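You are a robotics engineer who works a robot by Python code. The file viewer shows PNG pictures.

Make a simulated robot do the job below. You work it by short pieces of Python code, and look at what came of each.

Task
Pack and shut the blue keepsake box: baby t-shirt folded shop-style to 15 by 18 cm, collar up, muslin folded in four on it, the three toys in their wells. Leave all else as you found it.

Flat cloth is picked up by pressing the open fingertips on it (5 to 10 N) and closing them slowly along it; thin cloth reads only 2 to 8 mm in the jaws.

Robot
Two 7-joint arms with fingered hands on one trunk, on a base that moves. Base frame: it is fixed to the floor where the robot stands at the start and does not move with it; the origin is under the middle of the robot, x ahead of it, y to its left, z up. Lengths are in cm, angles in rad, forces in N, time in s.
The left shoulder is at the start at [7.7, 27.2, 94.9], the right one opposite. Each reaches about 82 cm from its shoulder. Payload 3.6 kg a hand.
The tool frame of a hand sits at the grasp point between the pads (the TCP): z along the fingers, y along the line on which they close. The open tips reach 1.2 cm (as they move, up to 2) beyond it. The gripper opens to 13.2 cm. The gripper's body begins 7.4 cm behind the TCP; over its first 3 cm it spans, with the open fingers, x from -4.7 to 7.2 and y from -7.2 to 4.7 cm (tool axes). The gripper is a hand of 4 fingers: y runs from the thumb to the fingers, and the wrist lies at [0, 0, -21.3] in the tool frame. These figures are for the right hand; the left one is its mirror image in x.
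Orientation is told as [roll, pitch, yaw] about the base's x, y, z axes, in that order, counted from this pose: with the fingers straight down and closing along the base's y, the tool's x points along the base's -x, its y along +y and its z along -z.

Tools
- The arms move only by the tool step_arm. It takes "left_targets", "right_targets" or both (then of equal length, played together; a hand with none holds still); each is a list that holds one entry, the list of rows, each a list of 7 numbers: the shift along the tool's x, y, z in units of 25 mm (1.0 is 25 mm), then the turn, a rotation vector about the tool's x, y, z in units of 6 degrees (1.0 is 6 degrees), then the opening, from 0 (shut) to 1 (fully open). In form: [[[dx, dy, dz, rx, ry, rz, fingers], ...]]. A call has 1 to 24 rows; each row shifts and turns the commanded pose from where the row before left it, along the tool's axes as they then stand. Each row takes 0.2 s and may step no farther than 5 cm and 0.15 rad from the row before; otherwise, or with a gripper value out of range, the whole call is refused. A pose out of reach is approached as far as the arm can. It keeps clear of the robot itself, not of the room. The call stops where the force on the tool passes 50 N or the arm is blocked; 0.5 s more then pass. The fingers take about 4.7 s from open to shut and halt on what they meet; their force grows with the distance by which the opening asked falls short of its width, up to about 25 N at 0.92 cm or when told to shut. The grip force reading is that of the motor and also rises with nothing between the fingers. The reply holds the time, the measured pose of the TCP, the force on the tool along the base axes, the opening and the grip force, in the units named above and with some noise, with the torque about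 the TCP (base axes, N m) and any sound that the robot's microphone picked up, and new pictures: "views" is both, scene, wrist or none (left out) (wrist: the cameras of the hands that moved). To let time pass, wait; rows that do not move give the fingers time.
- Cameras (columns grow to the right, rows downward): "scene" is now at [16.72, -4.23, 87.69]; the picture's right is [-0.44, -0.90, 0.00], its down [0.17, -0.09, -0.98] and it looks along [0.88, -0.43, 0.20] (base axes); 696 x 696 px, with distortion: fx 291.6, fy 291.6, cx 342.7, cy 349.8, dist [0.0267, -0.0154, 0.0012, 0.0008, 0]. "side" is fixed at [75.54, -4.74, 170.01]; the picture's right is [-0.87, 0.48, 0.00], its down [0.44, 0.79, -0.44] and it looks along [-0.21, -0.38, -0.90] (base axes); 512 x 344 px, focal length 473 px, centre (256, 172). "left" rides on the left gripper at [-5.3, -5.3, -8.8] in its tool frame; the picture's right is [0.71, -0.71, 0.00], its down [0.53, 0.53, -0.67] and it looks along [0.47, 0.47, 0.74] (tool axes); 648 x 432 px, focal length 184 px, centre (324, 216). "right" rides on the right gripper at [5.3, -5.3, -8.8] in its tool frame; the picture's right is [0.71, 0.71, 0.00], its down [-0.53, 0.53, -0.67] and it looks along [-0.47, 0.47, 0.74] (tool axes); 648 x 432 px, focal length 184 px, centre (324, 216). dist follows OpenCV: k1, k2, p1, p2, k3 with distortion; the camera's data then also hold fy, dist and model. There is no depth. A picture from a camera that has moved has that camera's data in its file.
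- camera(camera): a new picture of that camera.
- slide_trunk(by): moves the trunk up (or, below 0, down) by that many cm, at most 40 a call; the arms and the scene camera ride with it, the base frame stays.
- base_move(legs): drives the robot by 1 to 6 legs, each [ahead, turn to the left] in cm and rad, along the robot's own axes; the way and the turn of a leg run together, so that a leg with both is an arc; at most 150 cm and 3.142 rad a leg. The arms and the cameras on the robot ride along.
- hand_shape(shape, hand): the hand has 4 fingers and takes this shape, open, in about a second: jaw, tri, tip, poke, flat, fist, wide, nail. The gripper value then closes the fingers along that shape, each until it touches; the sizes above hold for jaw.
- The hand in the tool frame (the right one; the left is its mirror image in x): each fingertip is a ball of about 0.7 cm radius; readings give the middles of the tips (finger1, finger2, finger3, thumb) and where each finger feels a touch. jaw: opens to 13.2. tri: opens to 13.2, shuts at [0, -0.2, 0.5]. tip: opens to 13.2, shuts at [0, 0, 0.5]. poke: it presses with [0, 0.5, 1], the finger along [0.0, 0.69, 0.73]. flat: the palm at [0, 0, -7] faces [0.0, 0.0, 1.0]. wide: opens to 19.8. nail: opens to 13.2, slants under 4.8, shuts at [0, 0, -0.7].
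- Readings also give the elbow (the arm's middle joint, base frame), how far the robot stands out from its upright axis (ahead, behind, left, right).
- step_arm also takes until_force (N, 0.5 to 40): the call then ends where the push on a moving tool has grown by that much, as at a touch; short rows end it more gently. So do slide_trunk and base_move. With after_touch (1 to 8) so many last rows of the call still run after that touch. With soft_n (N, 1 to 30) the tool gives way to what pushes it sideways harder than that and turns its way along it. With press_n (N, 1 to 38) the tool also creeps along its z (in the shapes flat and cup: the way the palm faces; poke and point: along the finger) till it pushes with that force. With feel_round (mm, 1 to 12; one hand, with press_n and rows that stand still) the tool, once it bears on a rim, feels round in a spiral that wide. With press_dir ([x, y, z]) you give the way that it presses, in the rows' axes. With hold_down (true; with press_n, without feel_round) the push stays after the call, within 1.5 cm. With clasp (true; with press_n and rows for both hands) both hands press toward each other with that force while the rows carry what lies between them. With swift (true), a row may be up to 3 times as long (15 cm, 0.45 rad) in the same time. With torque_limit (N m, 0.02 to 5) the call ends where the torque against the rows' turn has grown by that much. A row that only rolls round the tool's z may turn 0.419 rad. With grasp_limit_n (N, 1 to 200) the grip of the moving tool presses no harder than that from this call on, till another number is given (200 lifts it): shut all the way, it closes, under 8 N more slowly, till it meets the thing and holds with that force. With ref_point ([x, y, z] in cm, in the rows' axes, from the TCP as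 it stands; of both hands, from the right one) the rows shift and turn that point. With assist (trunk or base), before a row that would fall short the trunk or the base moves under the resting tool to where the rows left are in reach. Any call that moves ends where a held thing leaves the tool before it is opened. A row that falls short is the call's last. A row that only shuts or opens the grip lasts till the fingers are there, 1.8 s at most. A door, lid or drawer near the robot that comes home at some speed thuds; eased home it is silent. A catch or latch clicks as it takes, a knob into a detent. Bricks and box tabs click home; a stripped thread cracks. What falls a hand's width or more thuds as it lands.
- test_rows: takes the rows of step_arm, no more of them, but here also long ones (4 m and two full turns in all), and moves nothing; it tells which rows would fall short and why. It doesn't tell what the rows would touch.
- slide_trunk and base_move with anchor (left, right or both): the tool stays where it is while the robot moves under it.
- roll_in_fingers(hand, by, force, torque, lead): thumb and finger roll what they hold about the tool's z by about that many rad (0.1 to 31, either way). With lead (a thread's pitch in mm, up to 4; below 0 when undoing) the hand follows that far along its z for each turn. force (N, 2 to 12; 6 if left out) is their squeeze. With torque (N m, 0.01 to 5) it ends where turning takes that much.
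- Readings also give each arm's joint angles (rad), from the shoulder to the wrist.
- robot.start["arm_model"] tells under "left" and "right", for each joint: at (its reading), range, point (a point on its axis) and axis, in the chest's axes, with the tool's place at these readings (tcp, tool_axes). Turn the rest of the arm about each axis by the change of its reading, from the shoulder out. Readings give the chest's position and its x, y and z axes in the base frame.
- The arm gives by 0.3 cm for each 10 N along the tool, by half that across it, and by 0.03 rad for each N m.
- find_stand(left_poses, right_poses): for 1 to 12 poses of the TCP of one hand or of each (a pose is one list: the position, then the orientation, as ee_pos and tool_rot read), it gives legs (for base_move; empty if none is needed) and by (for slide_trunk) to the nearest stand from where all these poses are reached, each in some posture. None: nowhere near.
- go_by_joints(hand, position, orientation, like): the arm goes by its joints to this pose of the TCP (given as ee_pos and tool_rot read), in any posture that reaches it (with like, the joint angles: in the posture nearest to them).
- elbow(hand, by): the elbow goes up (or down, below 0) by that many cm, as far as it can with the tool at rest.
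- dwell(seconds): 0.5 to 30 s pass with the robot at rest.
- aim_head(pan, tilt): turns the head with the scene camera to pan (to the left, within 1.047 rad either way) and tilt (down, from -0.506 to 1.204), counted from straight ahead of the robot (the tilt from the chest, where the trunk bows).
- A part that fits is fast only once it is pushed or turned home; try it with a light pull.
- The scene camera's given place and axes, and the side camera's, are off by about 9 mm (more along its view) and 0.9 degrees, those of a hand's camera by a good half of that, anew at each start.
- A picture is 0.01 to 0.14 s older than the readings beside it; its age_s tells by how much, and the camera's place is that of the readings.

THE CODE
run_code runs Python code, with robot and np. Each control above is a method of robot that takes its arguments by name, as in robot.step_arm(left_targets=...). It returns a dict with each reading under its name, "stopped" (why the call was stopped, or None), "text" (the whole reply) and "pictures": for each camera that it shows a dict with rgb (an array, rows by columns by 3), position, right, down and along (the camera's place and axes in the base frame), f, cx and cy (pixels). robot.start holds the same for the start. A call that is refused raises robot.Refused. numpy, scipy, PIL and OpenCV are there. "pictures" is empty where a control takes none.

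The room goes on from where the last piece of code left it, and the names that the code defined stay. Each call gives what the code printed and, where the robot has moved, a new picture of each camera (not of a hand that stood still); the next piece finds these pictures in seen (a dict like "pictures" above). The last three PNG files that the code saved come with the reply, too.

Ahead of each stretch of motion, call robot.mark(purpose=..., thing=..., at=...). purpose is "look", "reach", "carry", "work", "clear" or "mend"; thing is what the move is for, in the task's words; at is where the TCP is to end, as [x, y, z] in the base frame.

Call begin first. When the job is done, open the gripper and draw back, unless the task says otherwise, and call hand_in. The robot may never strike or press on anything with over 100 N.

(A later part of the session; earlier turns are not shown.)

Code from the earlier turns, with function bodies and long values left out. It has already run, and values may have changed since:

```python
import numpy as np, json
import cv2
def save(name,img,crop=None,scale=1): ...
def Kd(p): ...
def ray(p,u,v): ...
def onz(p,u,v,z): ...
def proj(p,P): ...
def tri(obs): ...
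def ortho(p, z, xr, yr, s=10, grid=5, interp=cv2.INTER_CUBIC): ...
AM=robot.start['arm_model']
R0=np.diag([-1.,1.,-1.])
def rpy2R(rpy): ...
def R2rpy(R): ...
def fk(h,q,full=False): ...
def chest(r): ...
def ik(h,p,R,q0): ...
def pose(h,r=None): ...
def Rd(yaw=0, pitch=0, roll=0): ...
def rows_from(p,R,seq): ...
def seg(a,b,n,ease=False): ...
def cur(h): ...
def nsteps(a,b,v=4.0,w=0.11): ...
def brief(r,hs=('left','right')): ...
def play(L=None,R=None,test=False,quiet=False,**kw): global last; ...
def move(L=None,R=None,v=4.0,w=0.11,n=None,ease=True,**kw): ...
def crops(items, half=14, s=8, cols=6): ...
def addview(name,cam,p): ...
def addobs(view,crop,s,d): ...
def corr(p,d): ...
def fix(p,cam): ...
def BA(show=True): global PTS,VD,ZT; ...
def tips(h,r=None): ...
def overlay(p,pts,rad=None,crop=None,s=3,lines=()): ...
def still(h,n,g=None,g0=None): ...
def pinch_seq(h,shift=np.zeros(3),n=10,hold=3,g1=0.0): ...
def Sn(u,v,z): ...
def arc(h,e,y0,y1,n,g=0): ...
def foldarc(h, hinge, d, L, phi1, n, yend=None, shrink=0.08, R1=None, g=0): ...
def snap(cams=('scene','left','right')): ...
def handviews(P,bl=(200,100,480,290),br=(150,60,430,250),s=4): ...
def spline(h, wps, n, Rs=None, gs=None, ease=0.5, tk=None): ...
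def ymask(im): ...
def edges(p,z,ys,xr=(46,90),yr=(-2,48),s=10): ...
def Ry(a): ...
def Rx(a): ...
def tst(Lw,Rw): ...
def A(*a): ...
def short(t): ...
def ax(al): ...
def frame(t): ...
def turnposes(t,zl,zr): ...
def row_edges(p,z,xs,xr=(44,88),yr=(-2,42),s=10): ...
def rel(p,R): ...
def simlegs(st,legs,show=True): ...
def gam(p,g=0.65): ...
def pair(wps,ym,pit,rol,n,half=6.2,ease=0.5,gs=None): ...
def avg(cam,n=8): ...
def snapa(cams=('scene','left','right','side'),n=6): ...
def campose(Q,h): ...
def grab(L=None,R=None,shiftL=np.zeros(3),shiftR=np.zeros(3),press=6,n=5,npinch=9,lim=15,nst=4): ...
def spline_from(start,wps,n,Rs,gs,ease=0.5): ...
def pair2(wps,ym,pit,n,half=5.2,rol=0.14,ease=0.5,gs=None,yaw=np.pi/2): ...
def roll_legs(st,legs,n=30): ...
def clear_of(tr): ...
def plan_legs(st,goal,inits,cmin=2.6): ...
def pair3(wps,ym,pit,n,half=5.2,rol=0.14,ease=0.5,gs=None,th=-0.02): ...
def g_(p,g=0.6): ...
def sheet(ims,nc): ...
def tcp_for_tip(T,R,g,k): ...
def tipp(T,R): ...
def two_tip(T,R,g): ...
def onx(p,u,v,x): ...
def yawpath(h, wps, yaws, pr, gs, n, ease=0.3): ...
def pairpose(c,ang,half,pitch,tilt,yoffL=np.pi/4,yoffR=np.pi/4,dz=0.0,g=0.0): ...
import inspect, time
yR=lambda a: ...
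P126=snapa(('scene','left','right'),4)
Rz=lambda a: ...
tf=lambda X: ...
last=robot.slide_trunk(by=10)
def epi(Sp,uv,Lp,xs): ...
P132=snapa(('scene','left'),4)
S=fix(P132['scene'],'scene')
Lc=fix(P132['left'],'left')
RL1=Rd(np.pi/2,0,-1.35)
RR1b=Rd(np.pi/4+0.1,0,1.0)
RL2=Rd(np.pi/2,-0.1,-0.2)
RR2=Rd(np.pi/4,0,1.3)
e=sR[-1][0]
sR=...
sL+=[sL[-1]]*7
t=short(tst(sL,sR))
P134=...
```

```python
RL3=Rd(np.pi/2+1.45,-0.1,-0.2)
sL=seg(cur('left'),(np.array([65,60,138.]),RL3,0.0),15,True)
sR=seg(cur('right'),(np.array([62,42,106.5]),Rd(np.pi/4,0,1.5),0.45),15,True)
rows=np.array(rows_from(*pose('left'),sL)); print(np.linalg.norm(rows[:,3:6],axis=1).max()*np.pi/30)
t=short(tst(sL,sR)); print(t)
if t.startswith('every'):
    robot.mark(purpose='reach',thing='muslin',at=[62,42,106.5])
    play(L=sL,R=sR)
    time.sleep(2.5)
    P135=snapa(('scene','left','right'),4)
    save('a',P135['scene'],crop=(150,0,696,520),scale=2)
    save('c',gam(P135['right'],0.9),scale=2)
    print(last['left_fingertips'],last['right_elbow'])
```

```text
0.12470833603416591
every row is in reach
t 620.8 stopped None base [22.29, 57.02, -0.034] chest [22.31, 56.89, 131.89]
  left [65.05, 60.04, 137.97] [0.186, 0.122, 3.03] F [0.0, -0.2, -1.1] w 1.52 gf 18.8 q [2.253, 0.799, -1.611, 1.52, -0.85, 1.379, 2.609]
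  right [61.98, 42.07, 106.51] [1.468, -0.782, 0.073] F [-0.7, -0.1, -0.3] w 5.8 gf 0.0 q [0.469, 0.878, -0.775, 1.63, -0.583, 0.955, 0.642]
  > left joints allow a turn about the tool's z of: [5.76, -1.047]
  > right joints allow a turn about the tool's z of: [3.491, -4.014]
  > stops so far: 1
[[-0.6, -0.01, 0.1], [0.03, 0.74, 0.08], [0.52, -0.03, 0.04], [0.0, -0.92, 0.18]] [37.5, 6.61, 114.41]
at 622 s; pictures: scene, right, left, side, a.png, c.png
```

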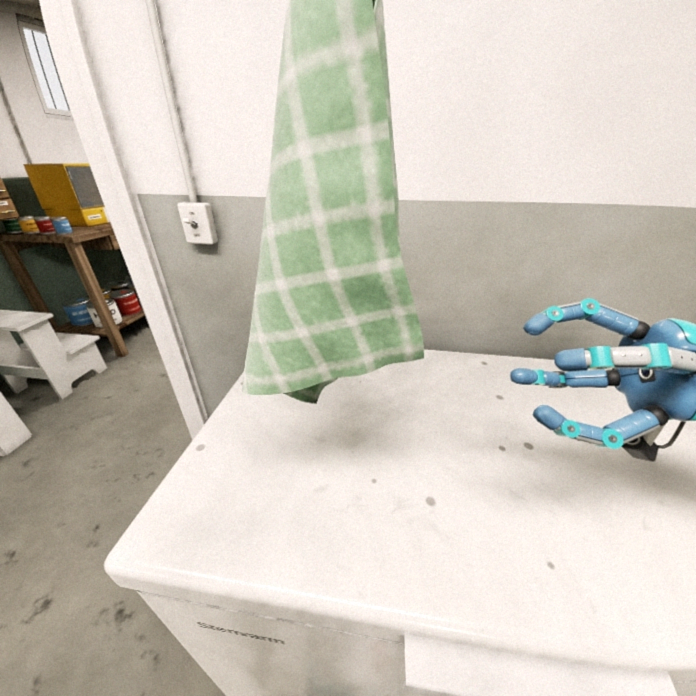

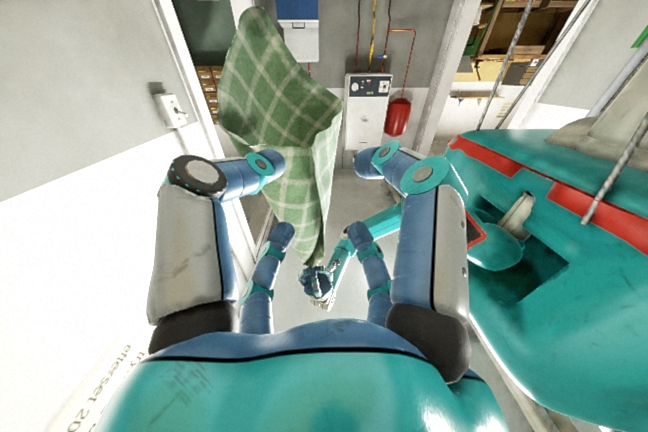

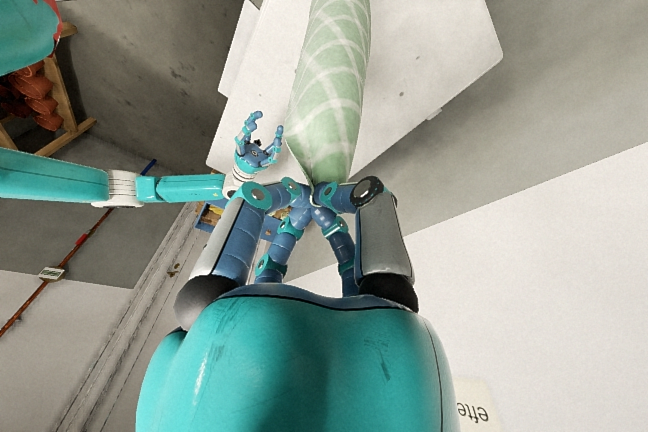

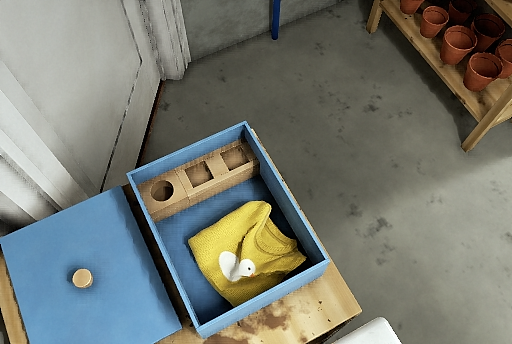

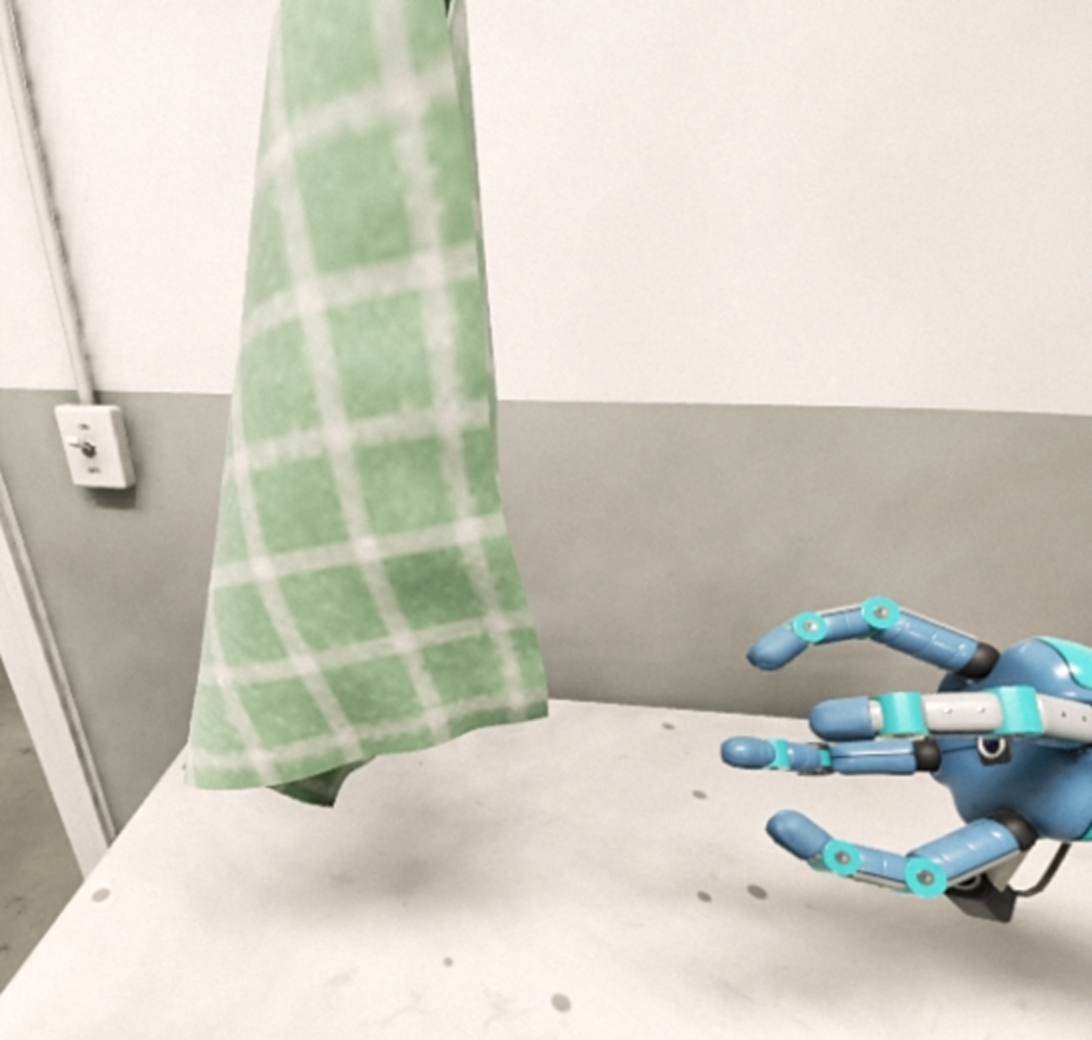

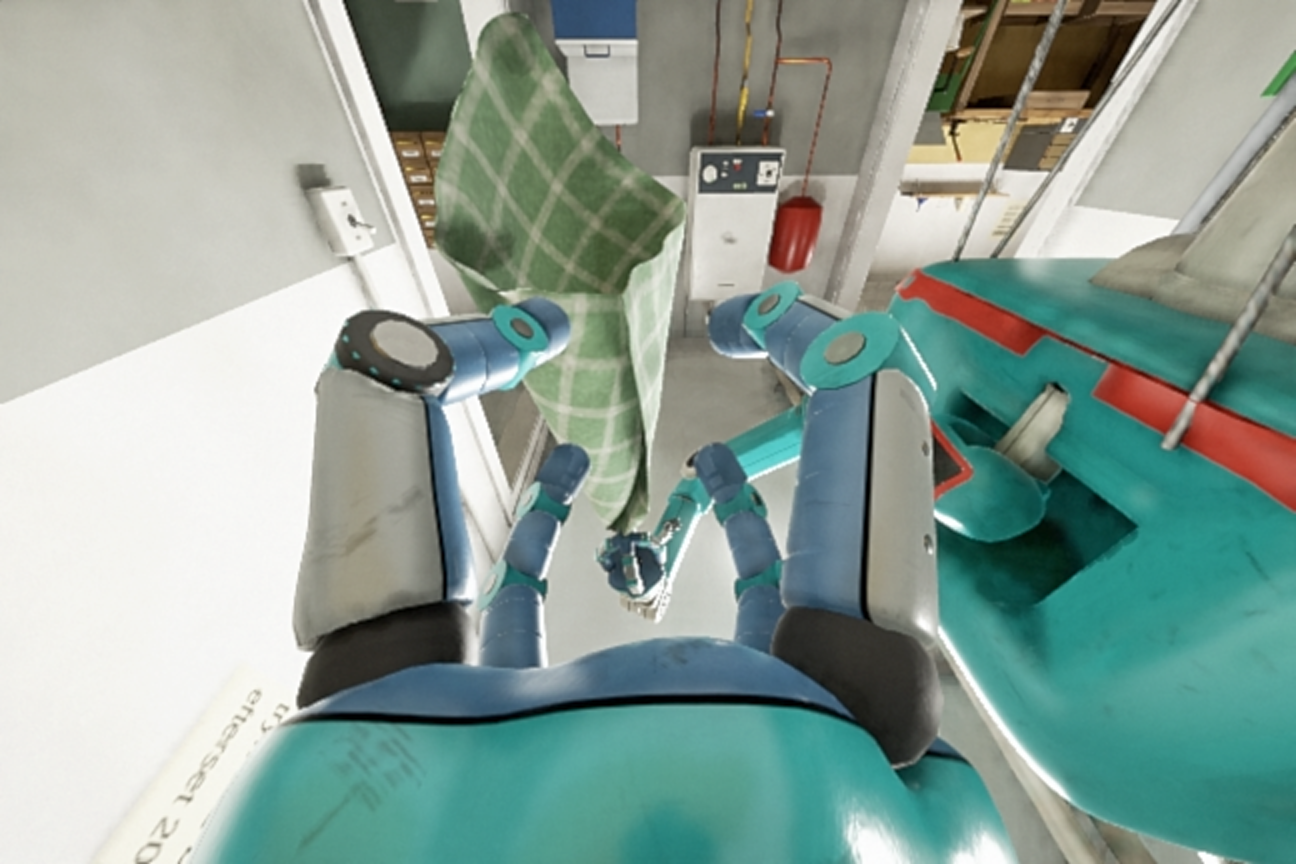

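```python
P136=snapa(('scene','left','right'),6)
S=fix(P136['scene'],'scene'); Lc=fix(P136['left'],'left'); Rc=fix(P136['right'],'right')
k=7;x0,y0=215,80
big=cv2.resize(np.asarray(Rc['rgb'])[y0:225,x0:365],None,fx=k,fy=k,interpolation=cv2.INTER_CUBIC)
for uv,col,xs in (((424,357.5),(255,0,0),range(59,67)),((417,311),(0,0,255),range(59,67)),((399,245),(255,0,255),range(59,67))):
    for x,q in zip(xs,epi(S,uv,Rc,xs)):
        c=(int((q[0]-x0+.5)*k),int((q[1]-y0+.5)*k)); cv2.circle(big,c,2,col,-1); cv2.putText(big,str(x),(c[0]+4,c[1]+14),0,0.45,col,1)
save('b',big); save('a',S,crop=(300,220,470,400),scale=5); save('c',Lc,crop=(240,0,400,200),scale=5)
```

```text
at 622 s; pictures: b.png, a.png, c.png
```

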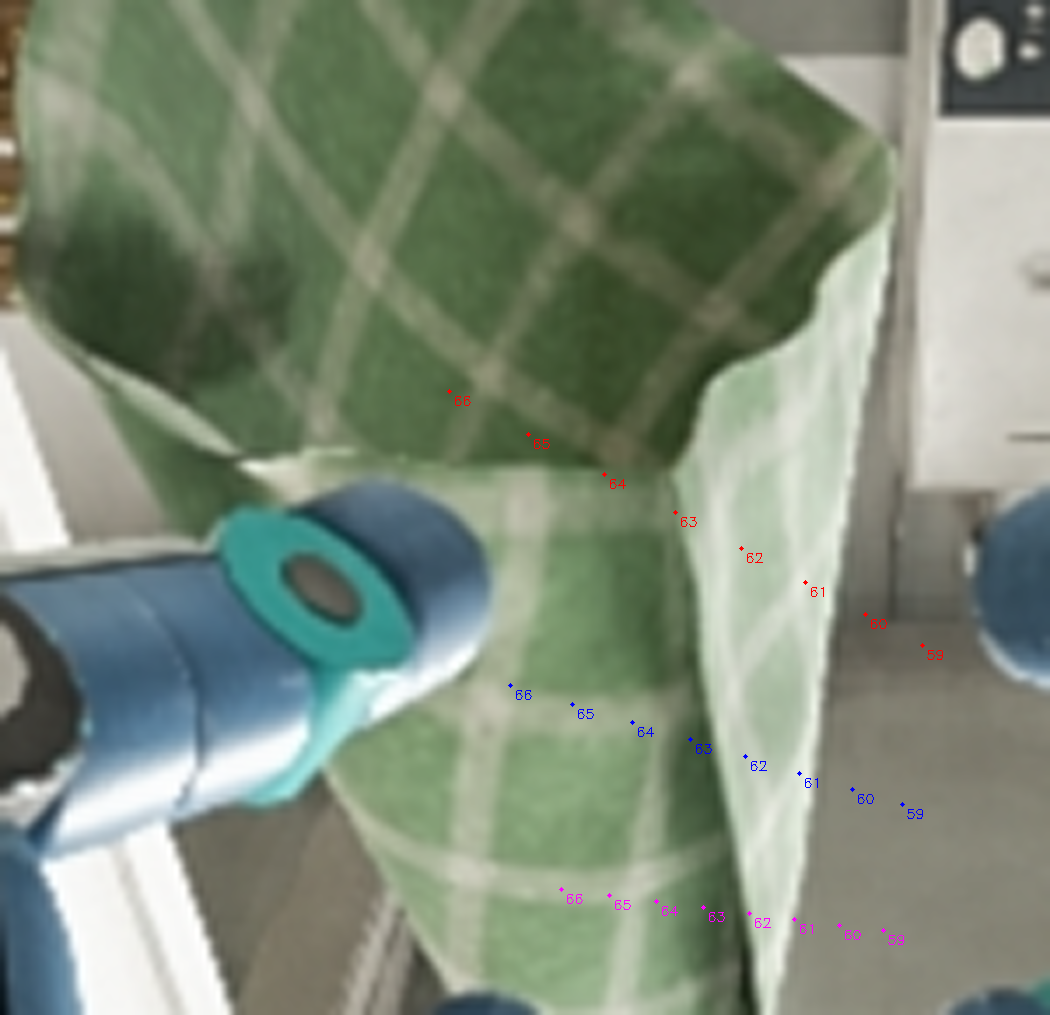

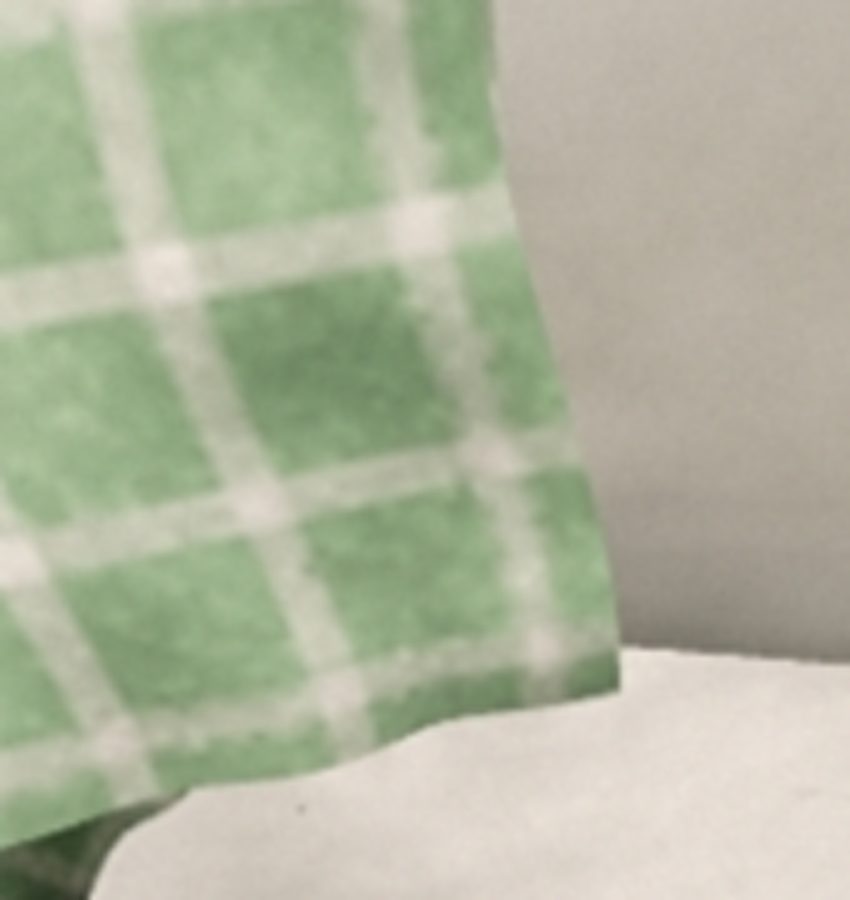

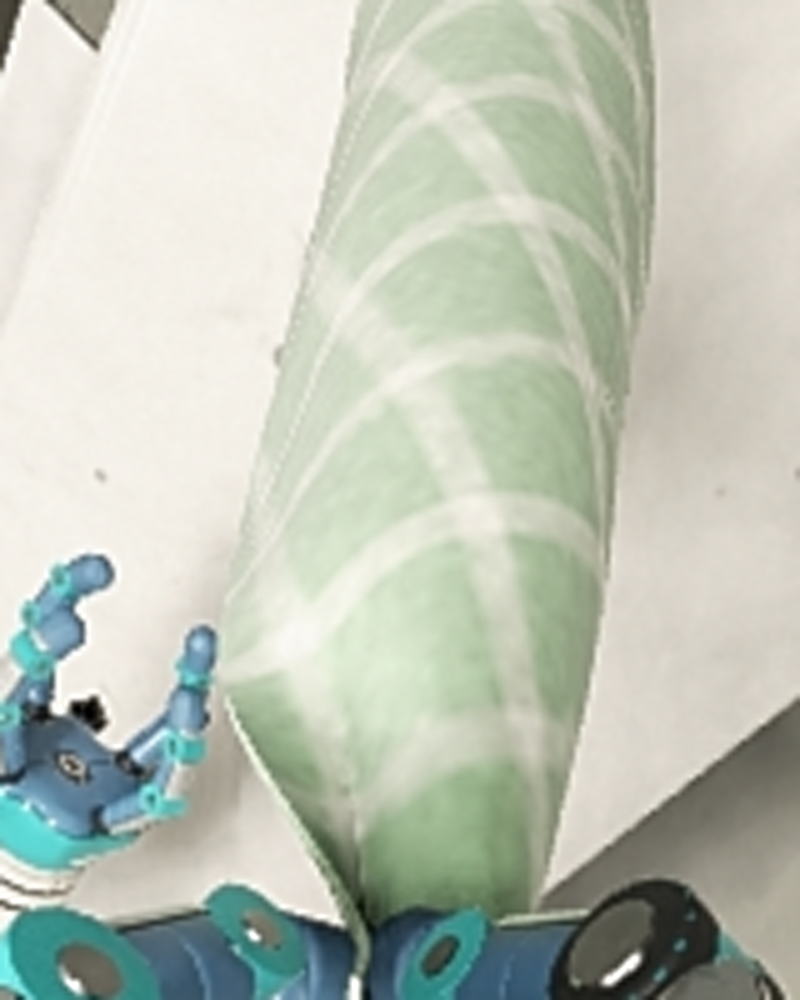

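```python
def tfcam(p,Rm,p0,p1):
    q=dict(p); q['position']=p1+Rm@(np.array(p['position'])-p0)
    for k in ('right','down','along'): q[k]=Rm@np.array(p[k])
    return q
C3,e=tri([(S,424,357.5),(Rc,215+668/7-.5,80+478/7-.5)]); print('C',C3,e)
p0=np.array([63.02,59.91,137.05]); p1=pose('left')[0]
S4=tfcam(fix(P134['scene'],'scene'),Rz(1.45),p0,p1); R4=tfcam(fix(P134['right'],'right'),Rz(1.45),p0,p1)
print('C in old scene',proj(S4,C3), 'old right',proj(R4,C3))
K,e=tri([(S4,398,450),(Rc,215+240/7-.5,80+462/7-.5)]); print('kink',K,e,proj(S,K),proj(R4,K))
print(tri([(S4,398,450),(R4,386,125)]))
for uv in [(330,395),(318,350),(313,330)]:
    for uv2 in [(215+480/7,80+465/7),(215+660/7,80+470/7)]:
        X,e=tri([(S4,*uv),(Rc,*uv2)]); print(uv,np.round(uv2),X.round(1),e)
print('C side edge',onx(S,417,311,62.7),onx(S,399,245,62.1))
for uv,uv2 in [((389,364),(215+715/7,80+378/7)),((338,377),(215+812/7,80+310/7))]: print(tri([(S,*uv),(Rc,*uv2)]))
```

```text
C [ 63.18  52.02 106.29] [0.2, 0.2]
C in old scene [[311.62 424.6 ]] old right [[372.24 135.38]]
kink [ 69.05  50.56 105.45] [0.23, 0.23] [[429.   337.51]] [[386.48 131.8 ]]
(array([ 69.47,  50.97, 104.6 ]), [0.15, 0.15])
(330, 395) [284. 146.] [ 65.4  54.3 106.8] [0.94, 0.94]
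(330, 395) [309. 147.] [ 63.9  54.7 106.8] [0.54, 0.54]
(318, 350) [284. 146.] [ 65.2  57.8 108.3] [1.95, 1.95]
(318, 350) [309. 147.] [ 63.5  59.  108.3] [0.23, 0.23]
(313, 330) [284. 146.] [ 65.1  59.5 109.1] [2.45, 2.45]
(313, 330) [309. 147.] [ 63.3  61.2 109. ] [0.62, 0.62]
C side edge [ 62.7   53.33 111.28] [ 62.1   55.41 116.56]
(array([ 62.54,  55.16, 105.71]), [0.2, 0.2])
(array([ 60.71,  59.62, 105.4 ]), [0.01, 0.01])
at 622 s; pictures: none, as the robot has not moved
```

```python
RRg=Rz(0.2)@Rd(3*np.pi/4,0,1.5); zv=RRg[:,2]
Mp=np.array([62.6,54.4,107.75]); pRg=Mp-0.35*zv; pre=pRg-4.5*zv
sR=seg(cur('right'),(pre,RRg,0.32),15,False)
rows=np.array(rows_from(*pose('right'),sR)); print(np.linalg.norm(rows[:,3:6],axis=1).max()*np.pi/30, pre)
t=short(tst(None,sR)); print(t)
if t.startswith('every'):
    robot.mark(purpose='reach',thing='muslin',at=pRg.tolist())
    play(R=sR)
    P137=snapa(('scene','right'),4)
    S=fix(P137['scene'],'scene'); Rc=fix(P137['right'],'right')
    save('a',S,crop=(330,240,560,420),scale=4.5)
    save('c',Rc,crop=(190,30,450,290),scale=4)
    print(tips('right').round(2)); print((proj(S,tips('right'))-[330,240])*4.5, (proj(Rc,C3)-[190,30])*4)
```

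```text
0.10637637070390865 [ 63.56  49.66 108.09]
every row is in reach
t 625.3 stopped None base [22.29, 57.02, -0.034] chest [22.31, 56.89, 131.89]
  right [63.57, 49.65, 108.11] [-1.471, -0.782, -3.011] F [-1.0, -0.3, -0.2] w 4.16 gf 0.0 q [0.557, 0.529, -0.592, 1.443, -0.929, 1.227, -0.696]
  > right joints allow a turn about the tool's z of: [4.887, -2.443]
  > stops so far: 1
[[ 65.33  50.45 106.07]
 [ 61.66  49.6  106.11]
 [ 61.63  49.88 109.94]
 [ 65.22  50.66 110.01]]
[[479.04 496.75]
 [555.3  596.43]
 [584.05 422.88]
 [504.6  332.88]] [[611.75 605.45]]
at 625 s; pictures: scene, right, side, a.png, c.png
```

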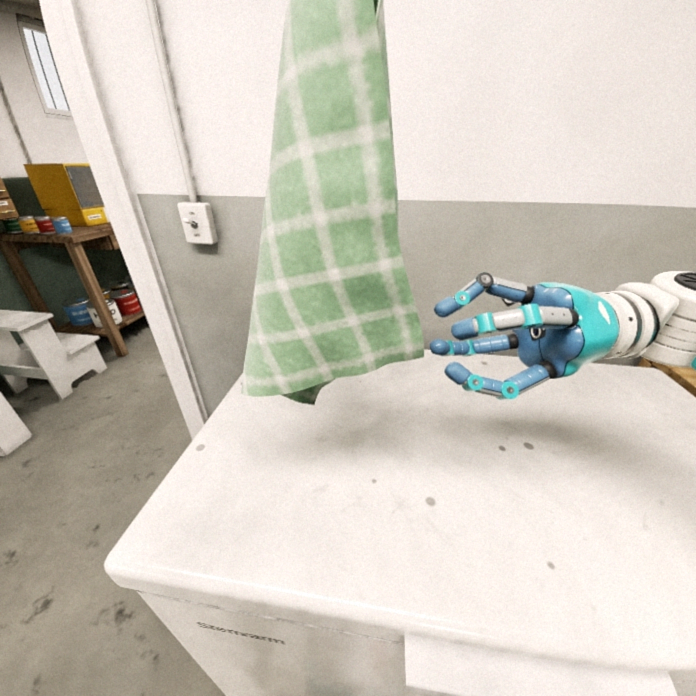

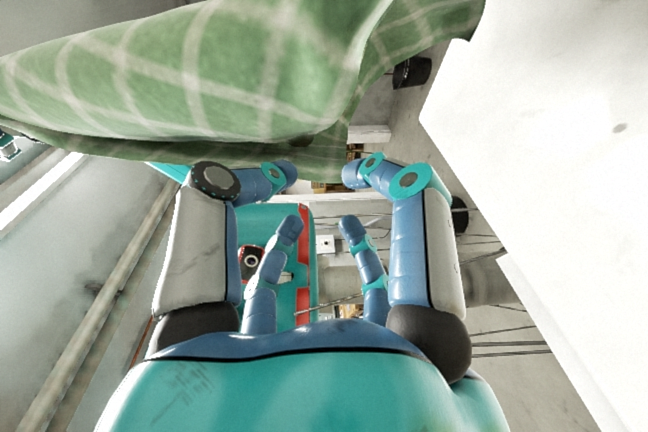

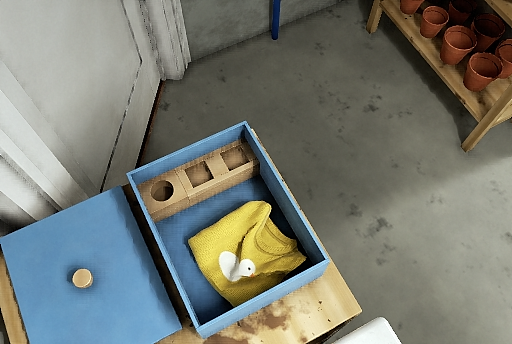

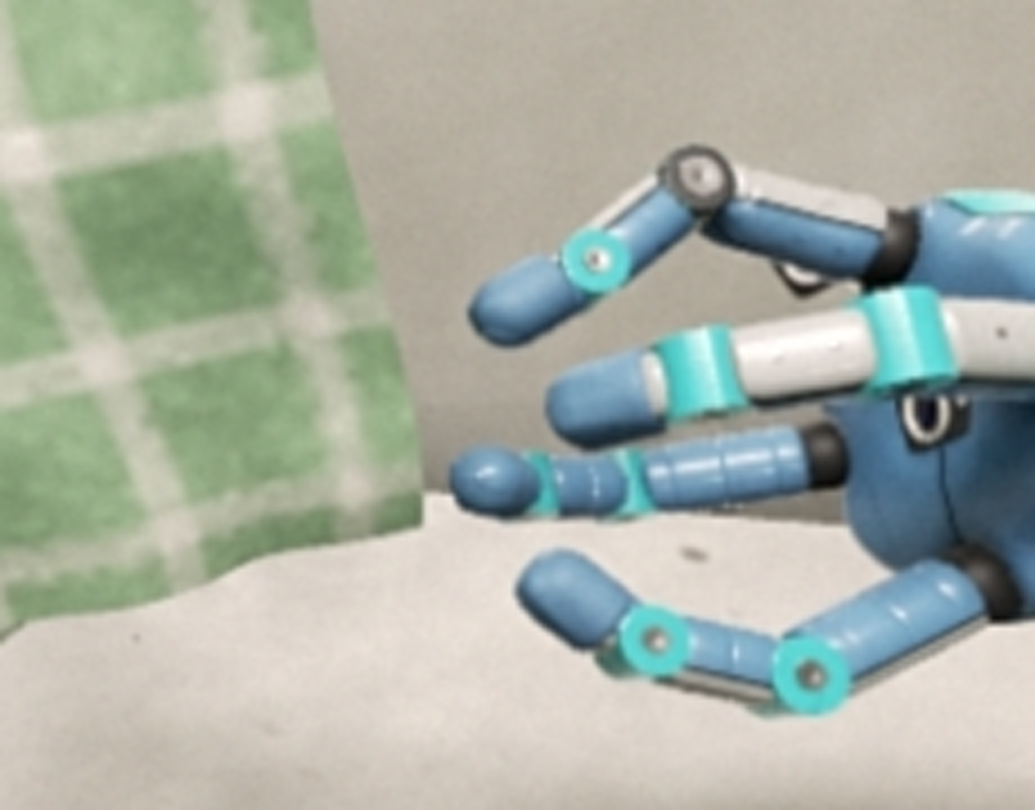

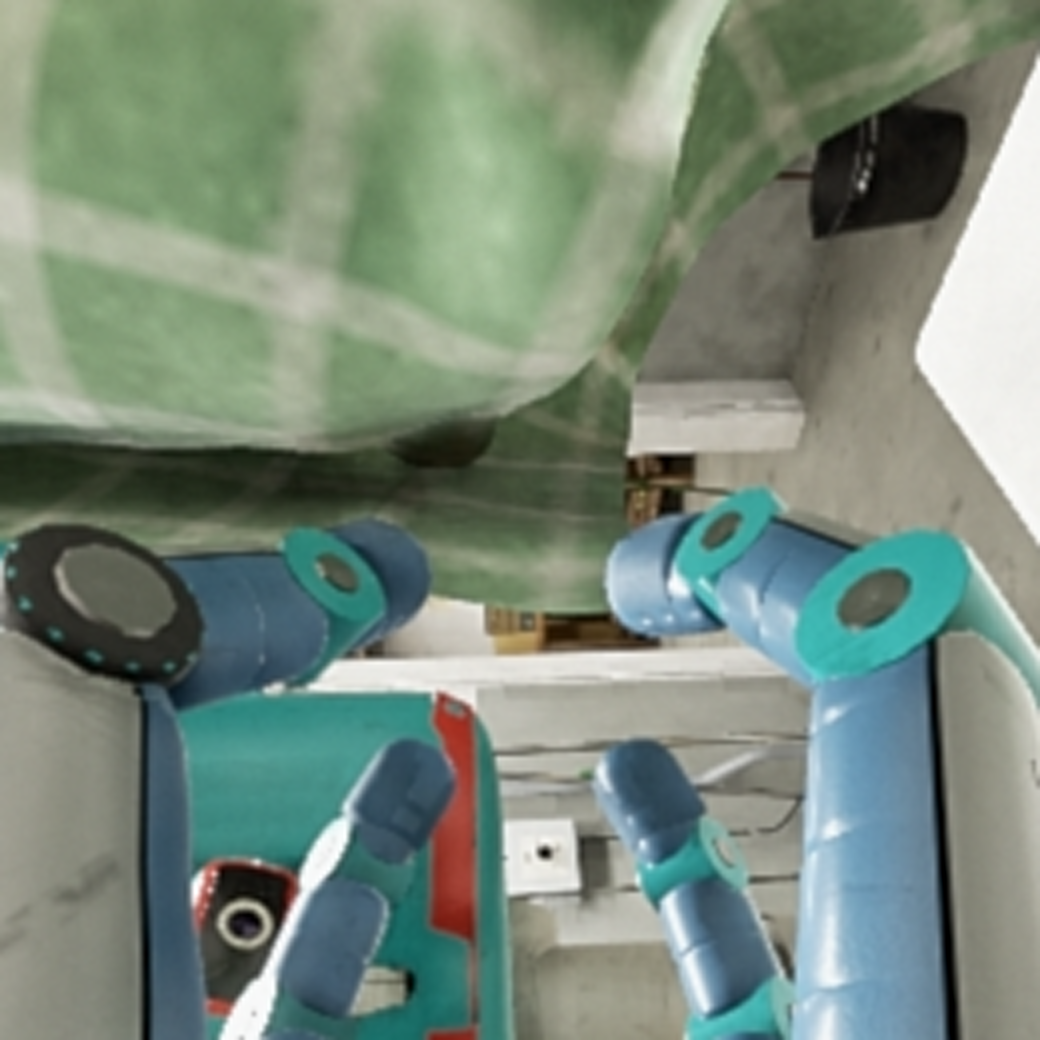

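```python
sR=seg(cur('right'),(pRg,RRg,0.29),4,True)
play(R=sR,quiet=True)
P138=snap(('scene','right'))
play(R=still('right',5,0.0)+[(cur('right')[0],cur('right')[1],0.0)]*2,grasp_limit_n=18)
P139=snapa(('scene','right'),4)
save('a',np.hstack([P138['scene']['rgb'][240:420,330:530],P139['scene']['rgb'][240:420,330:530]]),scale=3.5)
save('c',np.hstack([P138['right']['rgb'][100:280,230:410],P139['right']['rgb'][100:280,230:410]]),scale=4)
print(last['right_fingertips'])
```

```text
t 629.9 stopped None base [22.29, 57.02, -0.034] chest [22.31, 56.9, 131.9]
  right [62.67, 54.06, 107.78] [-1.471, -0.783, -3.011] F [-1.3, -0.3, -0.3] w 1.04 gf 18.1 q [0.567, 0.463, -0.644, 1.468, -0.981, 1.138, -0.667]
  > left_mean force: [-0.09, -0.19, -1.14]
  > right_mean force: [-1.2, -0.46, -0.29]
  > right joints allow a turn about the tool's z of: [4.887, -2.443]
  > stops so far: 1
[[0.86, -0.02, 0.29], [-0.05, 0.84, 0.33], [-0.76, 0.08, 0.26], [0.02, -0.79, 0.37]]
at 630 s; pictures: scene, right, side, a.png, c.png
```

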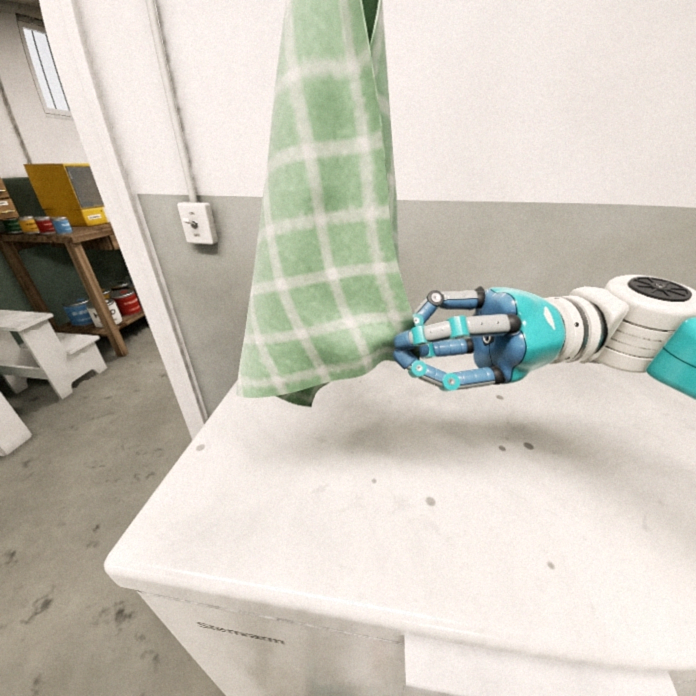

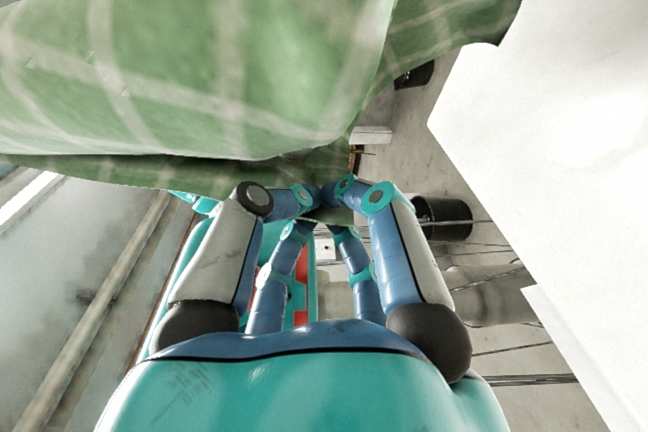

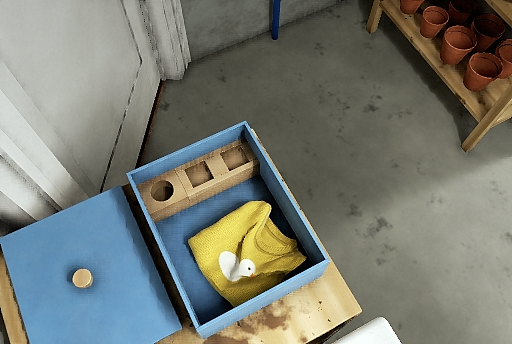

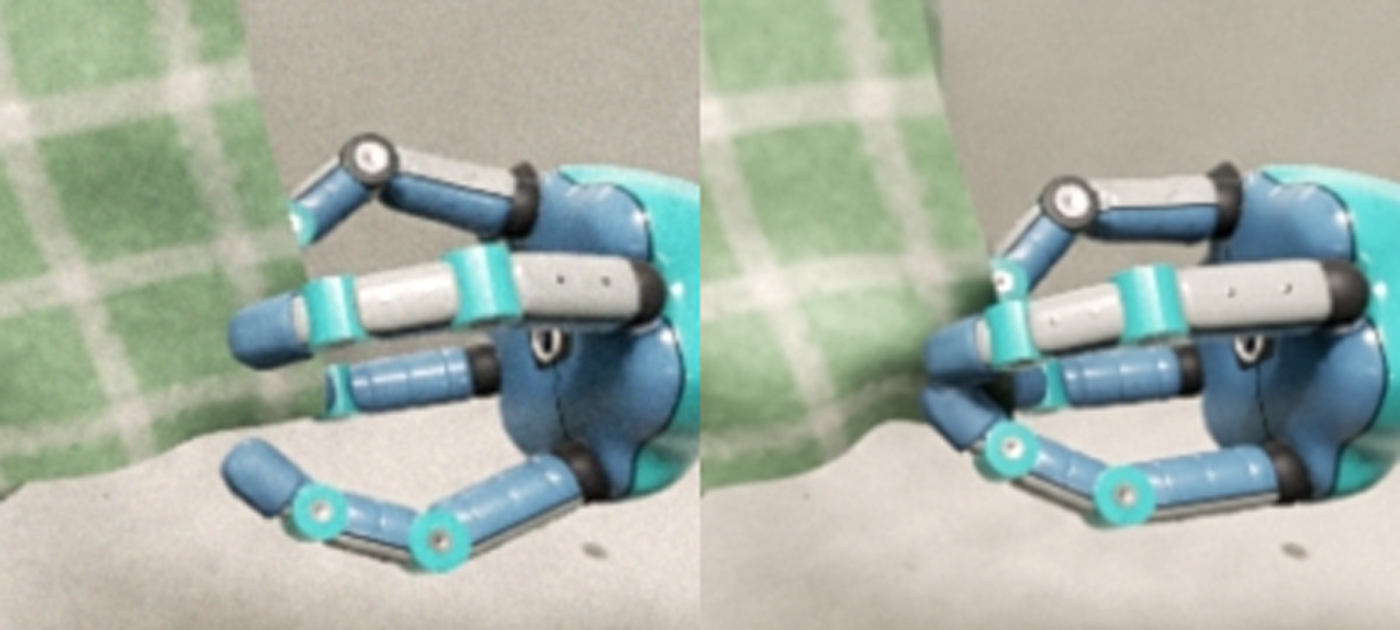

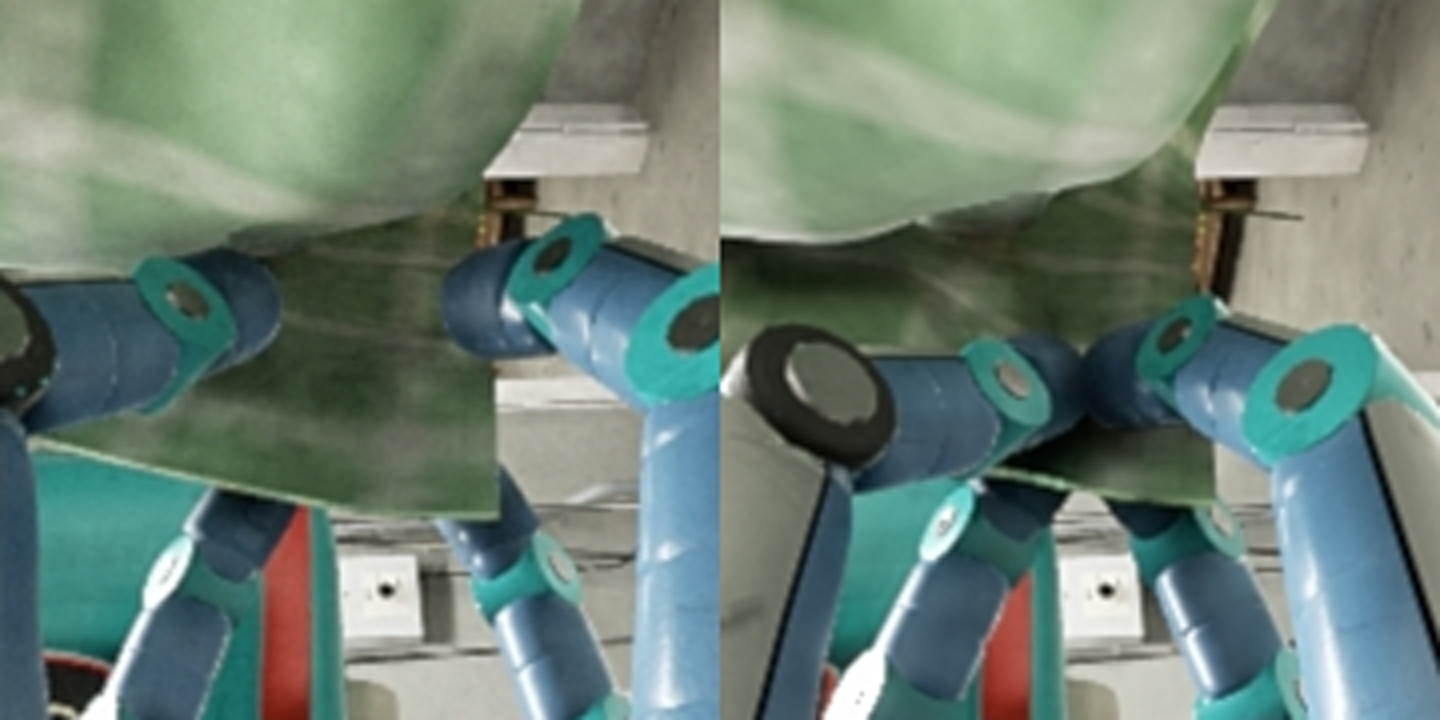

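```python
S1=fix(P126['scene'],'scene'); S2=fix(P139['scene'],'scene')
save('a',gam(S1,1.8),crop=(40,480,696,696),scale=2)
save('b',gam(S2,1.8),crop=(40,520,696,696),scale=2)
print(tri([(S1,419.5,591),(S2,404.5,634)]), tri([(S1,421,649),(S2,406,686)]))
print(tri([(S1,60,515),(S2,106,571)]))
for uv in [(419.5,591),(696,628),(250,560),(120,540)]: print(uv,onz(S1,*uv,85).round(1),onz(S1,*uv,83.5).round(1))
print(tri([(S1,182,397),(S2,200.5,448)]),tri([(S1,594,513),(S2,550.5,566)]),tri([(S1,445.5,448),(S2,430.5,501)]))
```

```text
(array([50.88, 51.68, 81.67]), [0.01, 0.01]) (array([47.4 , 51.84, 81.55]), [0.09, 0.09])
(array([51.27, 82.65, 85.31]), [0.09, 0.09])
(419.5, 591) [49.6 52.3 85. ] [50.2 52.  83.5]
(696, 628) [49.2 33.7 85. ] [49.8 32.3 83.5]
(250, 560) [50.1 65.2 85. ] [50.7 65.6 83.5]
(120, 540) [50.3 76.2 85. ] [50.9 77.3 83.5]
(array([67.67, 81.61, 84.68]), [0.01, 0.01]) (array([57.23, 36.24, 85.05]), [0.01, 0.01]) (array([63.37, 47.84, 84.51]), [0.01, 0.01])
at 630 s; pictures: a.png, b.png
```

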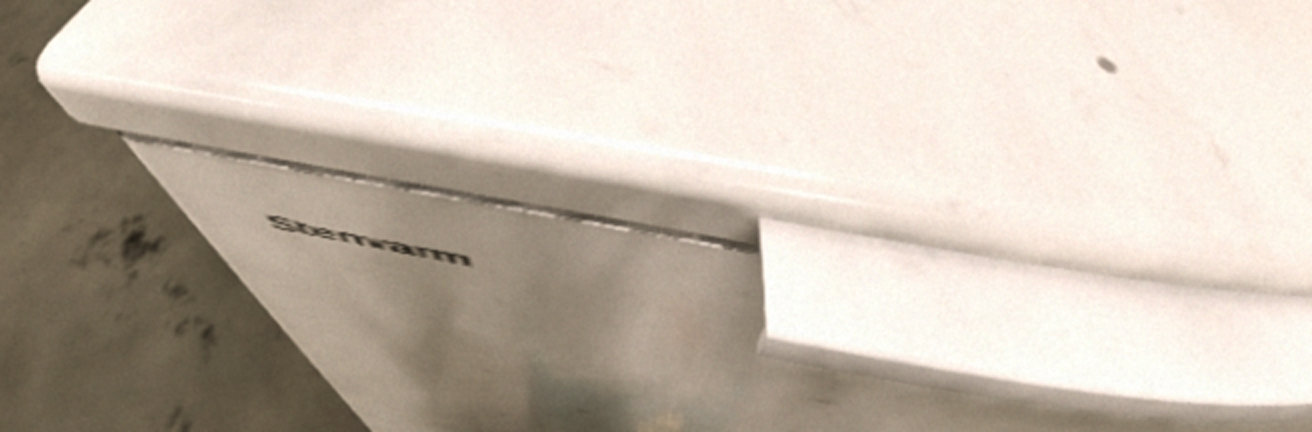

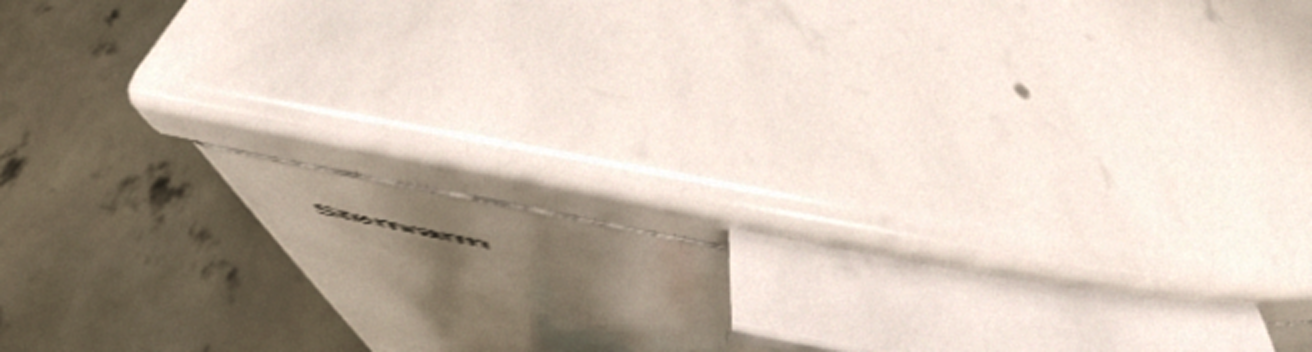

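```python
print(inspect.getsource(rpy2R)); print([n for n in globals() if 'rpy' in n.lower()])
print(R0)
print(AM['left']['point'][0],AM['left']['point'][1],AM['left']['point'][2])
def toChest(p,R,base,cz):
    Rb=Rz(base[2]); c=np.array([base[0],base[1],cz]); return Rb.T@(np.array(p,float)-c),Rb.T@R
keyL=[((78.6,55,119),Rd(np.pi,-0.55,-0.1)),((78.6,78,101),Rd(np.pi,-0.55,-0.3)),((78.6,58,86.3),Rd(np.pi,-0.55,-0.1)),((48.5,71,84.5),Rz(-0.25)@Rd(np.pi/4,-1.5,0))]
keyR=[((48.4,55,119),Rd(np.pi/4,0,0.1)),((48.4,78,101),Rd(np.pi/4,0,0.4)),((48.4,58,86.3),Rd(np.pi/4,0,0.1)),((48.5,58,84.5),Rz(0.25)@Rd(3*np.pi/4,-1.5,0))]
for base in [(11,57,-0.03),(13,57,-0.03),(9,57,-0.03),(12,63,-0.1)]:
  for cz in (116,122):
    out=[]
    for h,keys in (('left',keyL),('right',keyR)):
        q=np.array(last[h+'_joint angles']) if h=='left' else np.array([1.4,0.9,-0.8,1.8,-1.1,1.3,2.0])
        for p,R in keys:
            pc,Rc_=toChest(p,R,base,cz); q,e=ik(h,pc,Rc_,q); out.append((round(float(e),1),round(float(q[3]),2),round(float(q[6]),1)))
    print(base,cz,out)
```

```text
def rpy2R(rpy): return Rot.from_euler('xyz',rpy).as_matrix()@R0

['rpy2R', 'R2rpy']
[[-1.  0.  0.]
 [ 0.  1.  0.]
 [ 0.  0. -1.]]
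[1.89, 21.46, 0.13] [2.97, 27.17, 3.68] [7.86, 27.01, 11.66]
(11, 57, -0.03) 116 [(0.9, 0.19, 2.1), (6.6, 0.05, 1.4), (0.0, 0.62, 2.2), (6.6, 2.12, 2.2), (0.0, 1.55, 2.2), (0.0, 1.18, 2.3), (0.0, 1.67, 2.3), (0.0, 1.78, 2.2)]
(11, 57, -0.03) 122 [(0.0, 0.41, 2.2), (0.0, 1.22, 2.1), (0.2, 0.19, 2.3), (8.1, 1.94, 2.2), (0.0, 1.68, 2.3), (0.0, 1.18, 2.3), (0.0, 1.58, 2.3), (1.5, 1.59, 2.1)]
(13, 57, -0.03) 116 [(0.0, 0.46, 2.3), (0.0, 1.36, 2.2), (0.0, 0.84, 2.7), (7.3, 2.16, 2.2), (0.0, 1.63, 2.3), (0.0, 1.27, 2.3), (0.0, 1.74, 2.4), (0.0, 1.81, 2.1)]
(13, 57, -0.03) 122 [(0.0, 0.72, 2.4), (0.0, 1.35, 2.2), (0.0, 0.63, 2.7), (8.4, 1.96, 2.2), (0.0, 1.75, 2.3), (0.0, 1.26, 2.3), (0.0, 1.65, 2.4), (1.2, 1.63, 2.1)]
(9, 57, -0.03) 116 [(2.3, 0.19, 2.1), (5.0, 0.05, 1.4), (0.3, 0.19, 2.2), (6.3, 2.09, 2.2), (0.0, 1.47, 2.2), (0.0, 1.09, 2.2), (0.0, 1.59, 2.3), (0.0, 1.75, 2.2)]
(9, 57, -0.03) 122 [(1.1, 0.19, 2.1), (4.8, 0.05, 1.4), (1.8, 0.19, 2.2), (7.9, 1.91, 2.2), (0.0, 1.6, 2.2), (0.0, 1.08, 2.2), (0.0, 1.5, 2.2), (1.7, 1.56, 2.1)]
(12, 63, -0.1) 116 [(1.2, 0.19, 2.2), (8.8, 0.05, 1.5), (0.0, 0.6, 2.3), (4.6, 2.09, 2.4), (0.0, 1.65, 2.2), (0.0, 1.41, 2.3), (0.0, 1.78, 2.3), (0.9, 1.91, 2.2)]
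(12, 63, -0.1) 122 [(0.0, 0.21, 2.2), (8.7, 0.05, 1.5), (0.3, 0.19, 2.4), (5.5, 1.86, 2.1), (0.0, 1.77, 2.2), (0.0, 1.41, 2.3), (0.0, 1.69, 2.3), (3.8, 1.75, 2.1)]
at 630 s; pictures: none, as the robot has not moved
```

```python
b0=np.array(last['robot x, y, heading']); cz0=last['chest position'][2]
def emu(p,R,base,cz):
    pc,Rc_=toChest(p,R,base,cz); Rb=Rz(b0[2]); return (np.array([b0[0],b0[1],cz0])+Rb@pc,Rb@Rc_,0.0)
def keys(pl):
    kL=[((78.6,55,119),Rd(np.pi,pl,-0.1)),((78.6,65,110),Rd(np.pi,pl,0)),((78.6,78,101),Rd(np.pi,pl,0.1)),((78.6,66,97),Rd(np.pi,pl,0)),((78.6,58,86.3),Rd(np.pi,pl,-0.1))]
    kR=[((48.4,55,119),Rd(np.pi/4,0,0.1)),((48.4,65,110),Rd(np.pi/4,0,0.3)),((48.4,78,101),Rd(np.pi/4,0,0.45)),((48.4,66,97),Rd(np.pi/4,0,0.3)),((48.4,58,86.3),Rd(np.pi/4,0,0.1))]
    return kL,kR
for base,cz,pl in [((16,57,-0.03),114,-0.3),((17,57,-0.03),114,-0.25),((15,57,-0.15),114,-0.25),((16,57,-0.15),118,-0.25),((18,57,-0.03),118,-0.25)]:
    kL,kR=keys(pl)
    print(base,cz,pl,short(tst([emu(p,R,base,cz) for p,R in kL],[emu(p,R,base,cz) for p,R in kR]))[:700])
```

```text
(16, 57, -0.03) 114 -0.3 left hand would fall short: row 1 (row 1: the arm would meet the robot's body; short by 3.1 cm and 0.035 rad; another posture of the arm reaches the last pose)
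(17, 57, -0.03) 114 -0.25 left hand would fall short: row 1, 2 (row 1: the arm would meet the robot's body; short by 3.1 cm and 0.035 rad; another posture of the arm reaches the last pose)
(15, 57, -0.15) 114 -0.25 left hand would fall short: row 1 (row 1: the arm is stretched; short by 1.3 cm and 0.017 rad; another posture of the arm reaches the last pose)
right hand would fall short: row 3 (row 3: the arm would meet the robot's body; short by 4.0 cm and 0.035 rad; another posture of the arm reaches the last pose)
(16, 57, -0.15) 118 -0.25 right hand would fall short: row 3 (row 3: the arm would meet the robot's body; short by 3.3 cm and 0.035 rad; another posture of the arm reaches the last pose)
(18, 57, -0.03) 118 -0.25 left hand would fall short: row 1 (row 1: the arm would meet the robot's body; short by 0.5 cm and 0.0 rad; another posture of the arm reaches the last pose)
at 634 s; pictures: scene, side
```

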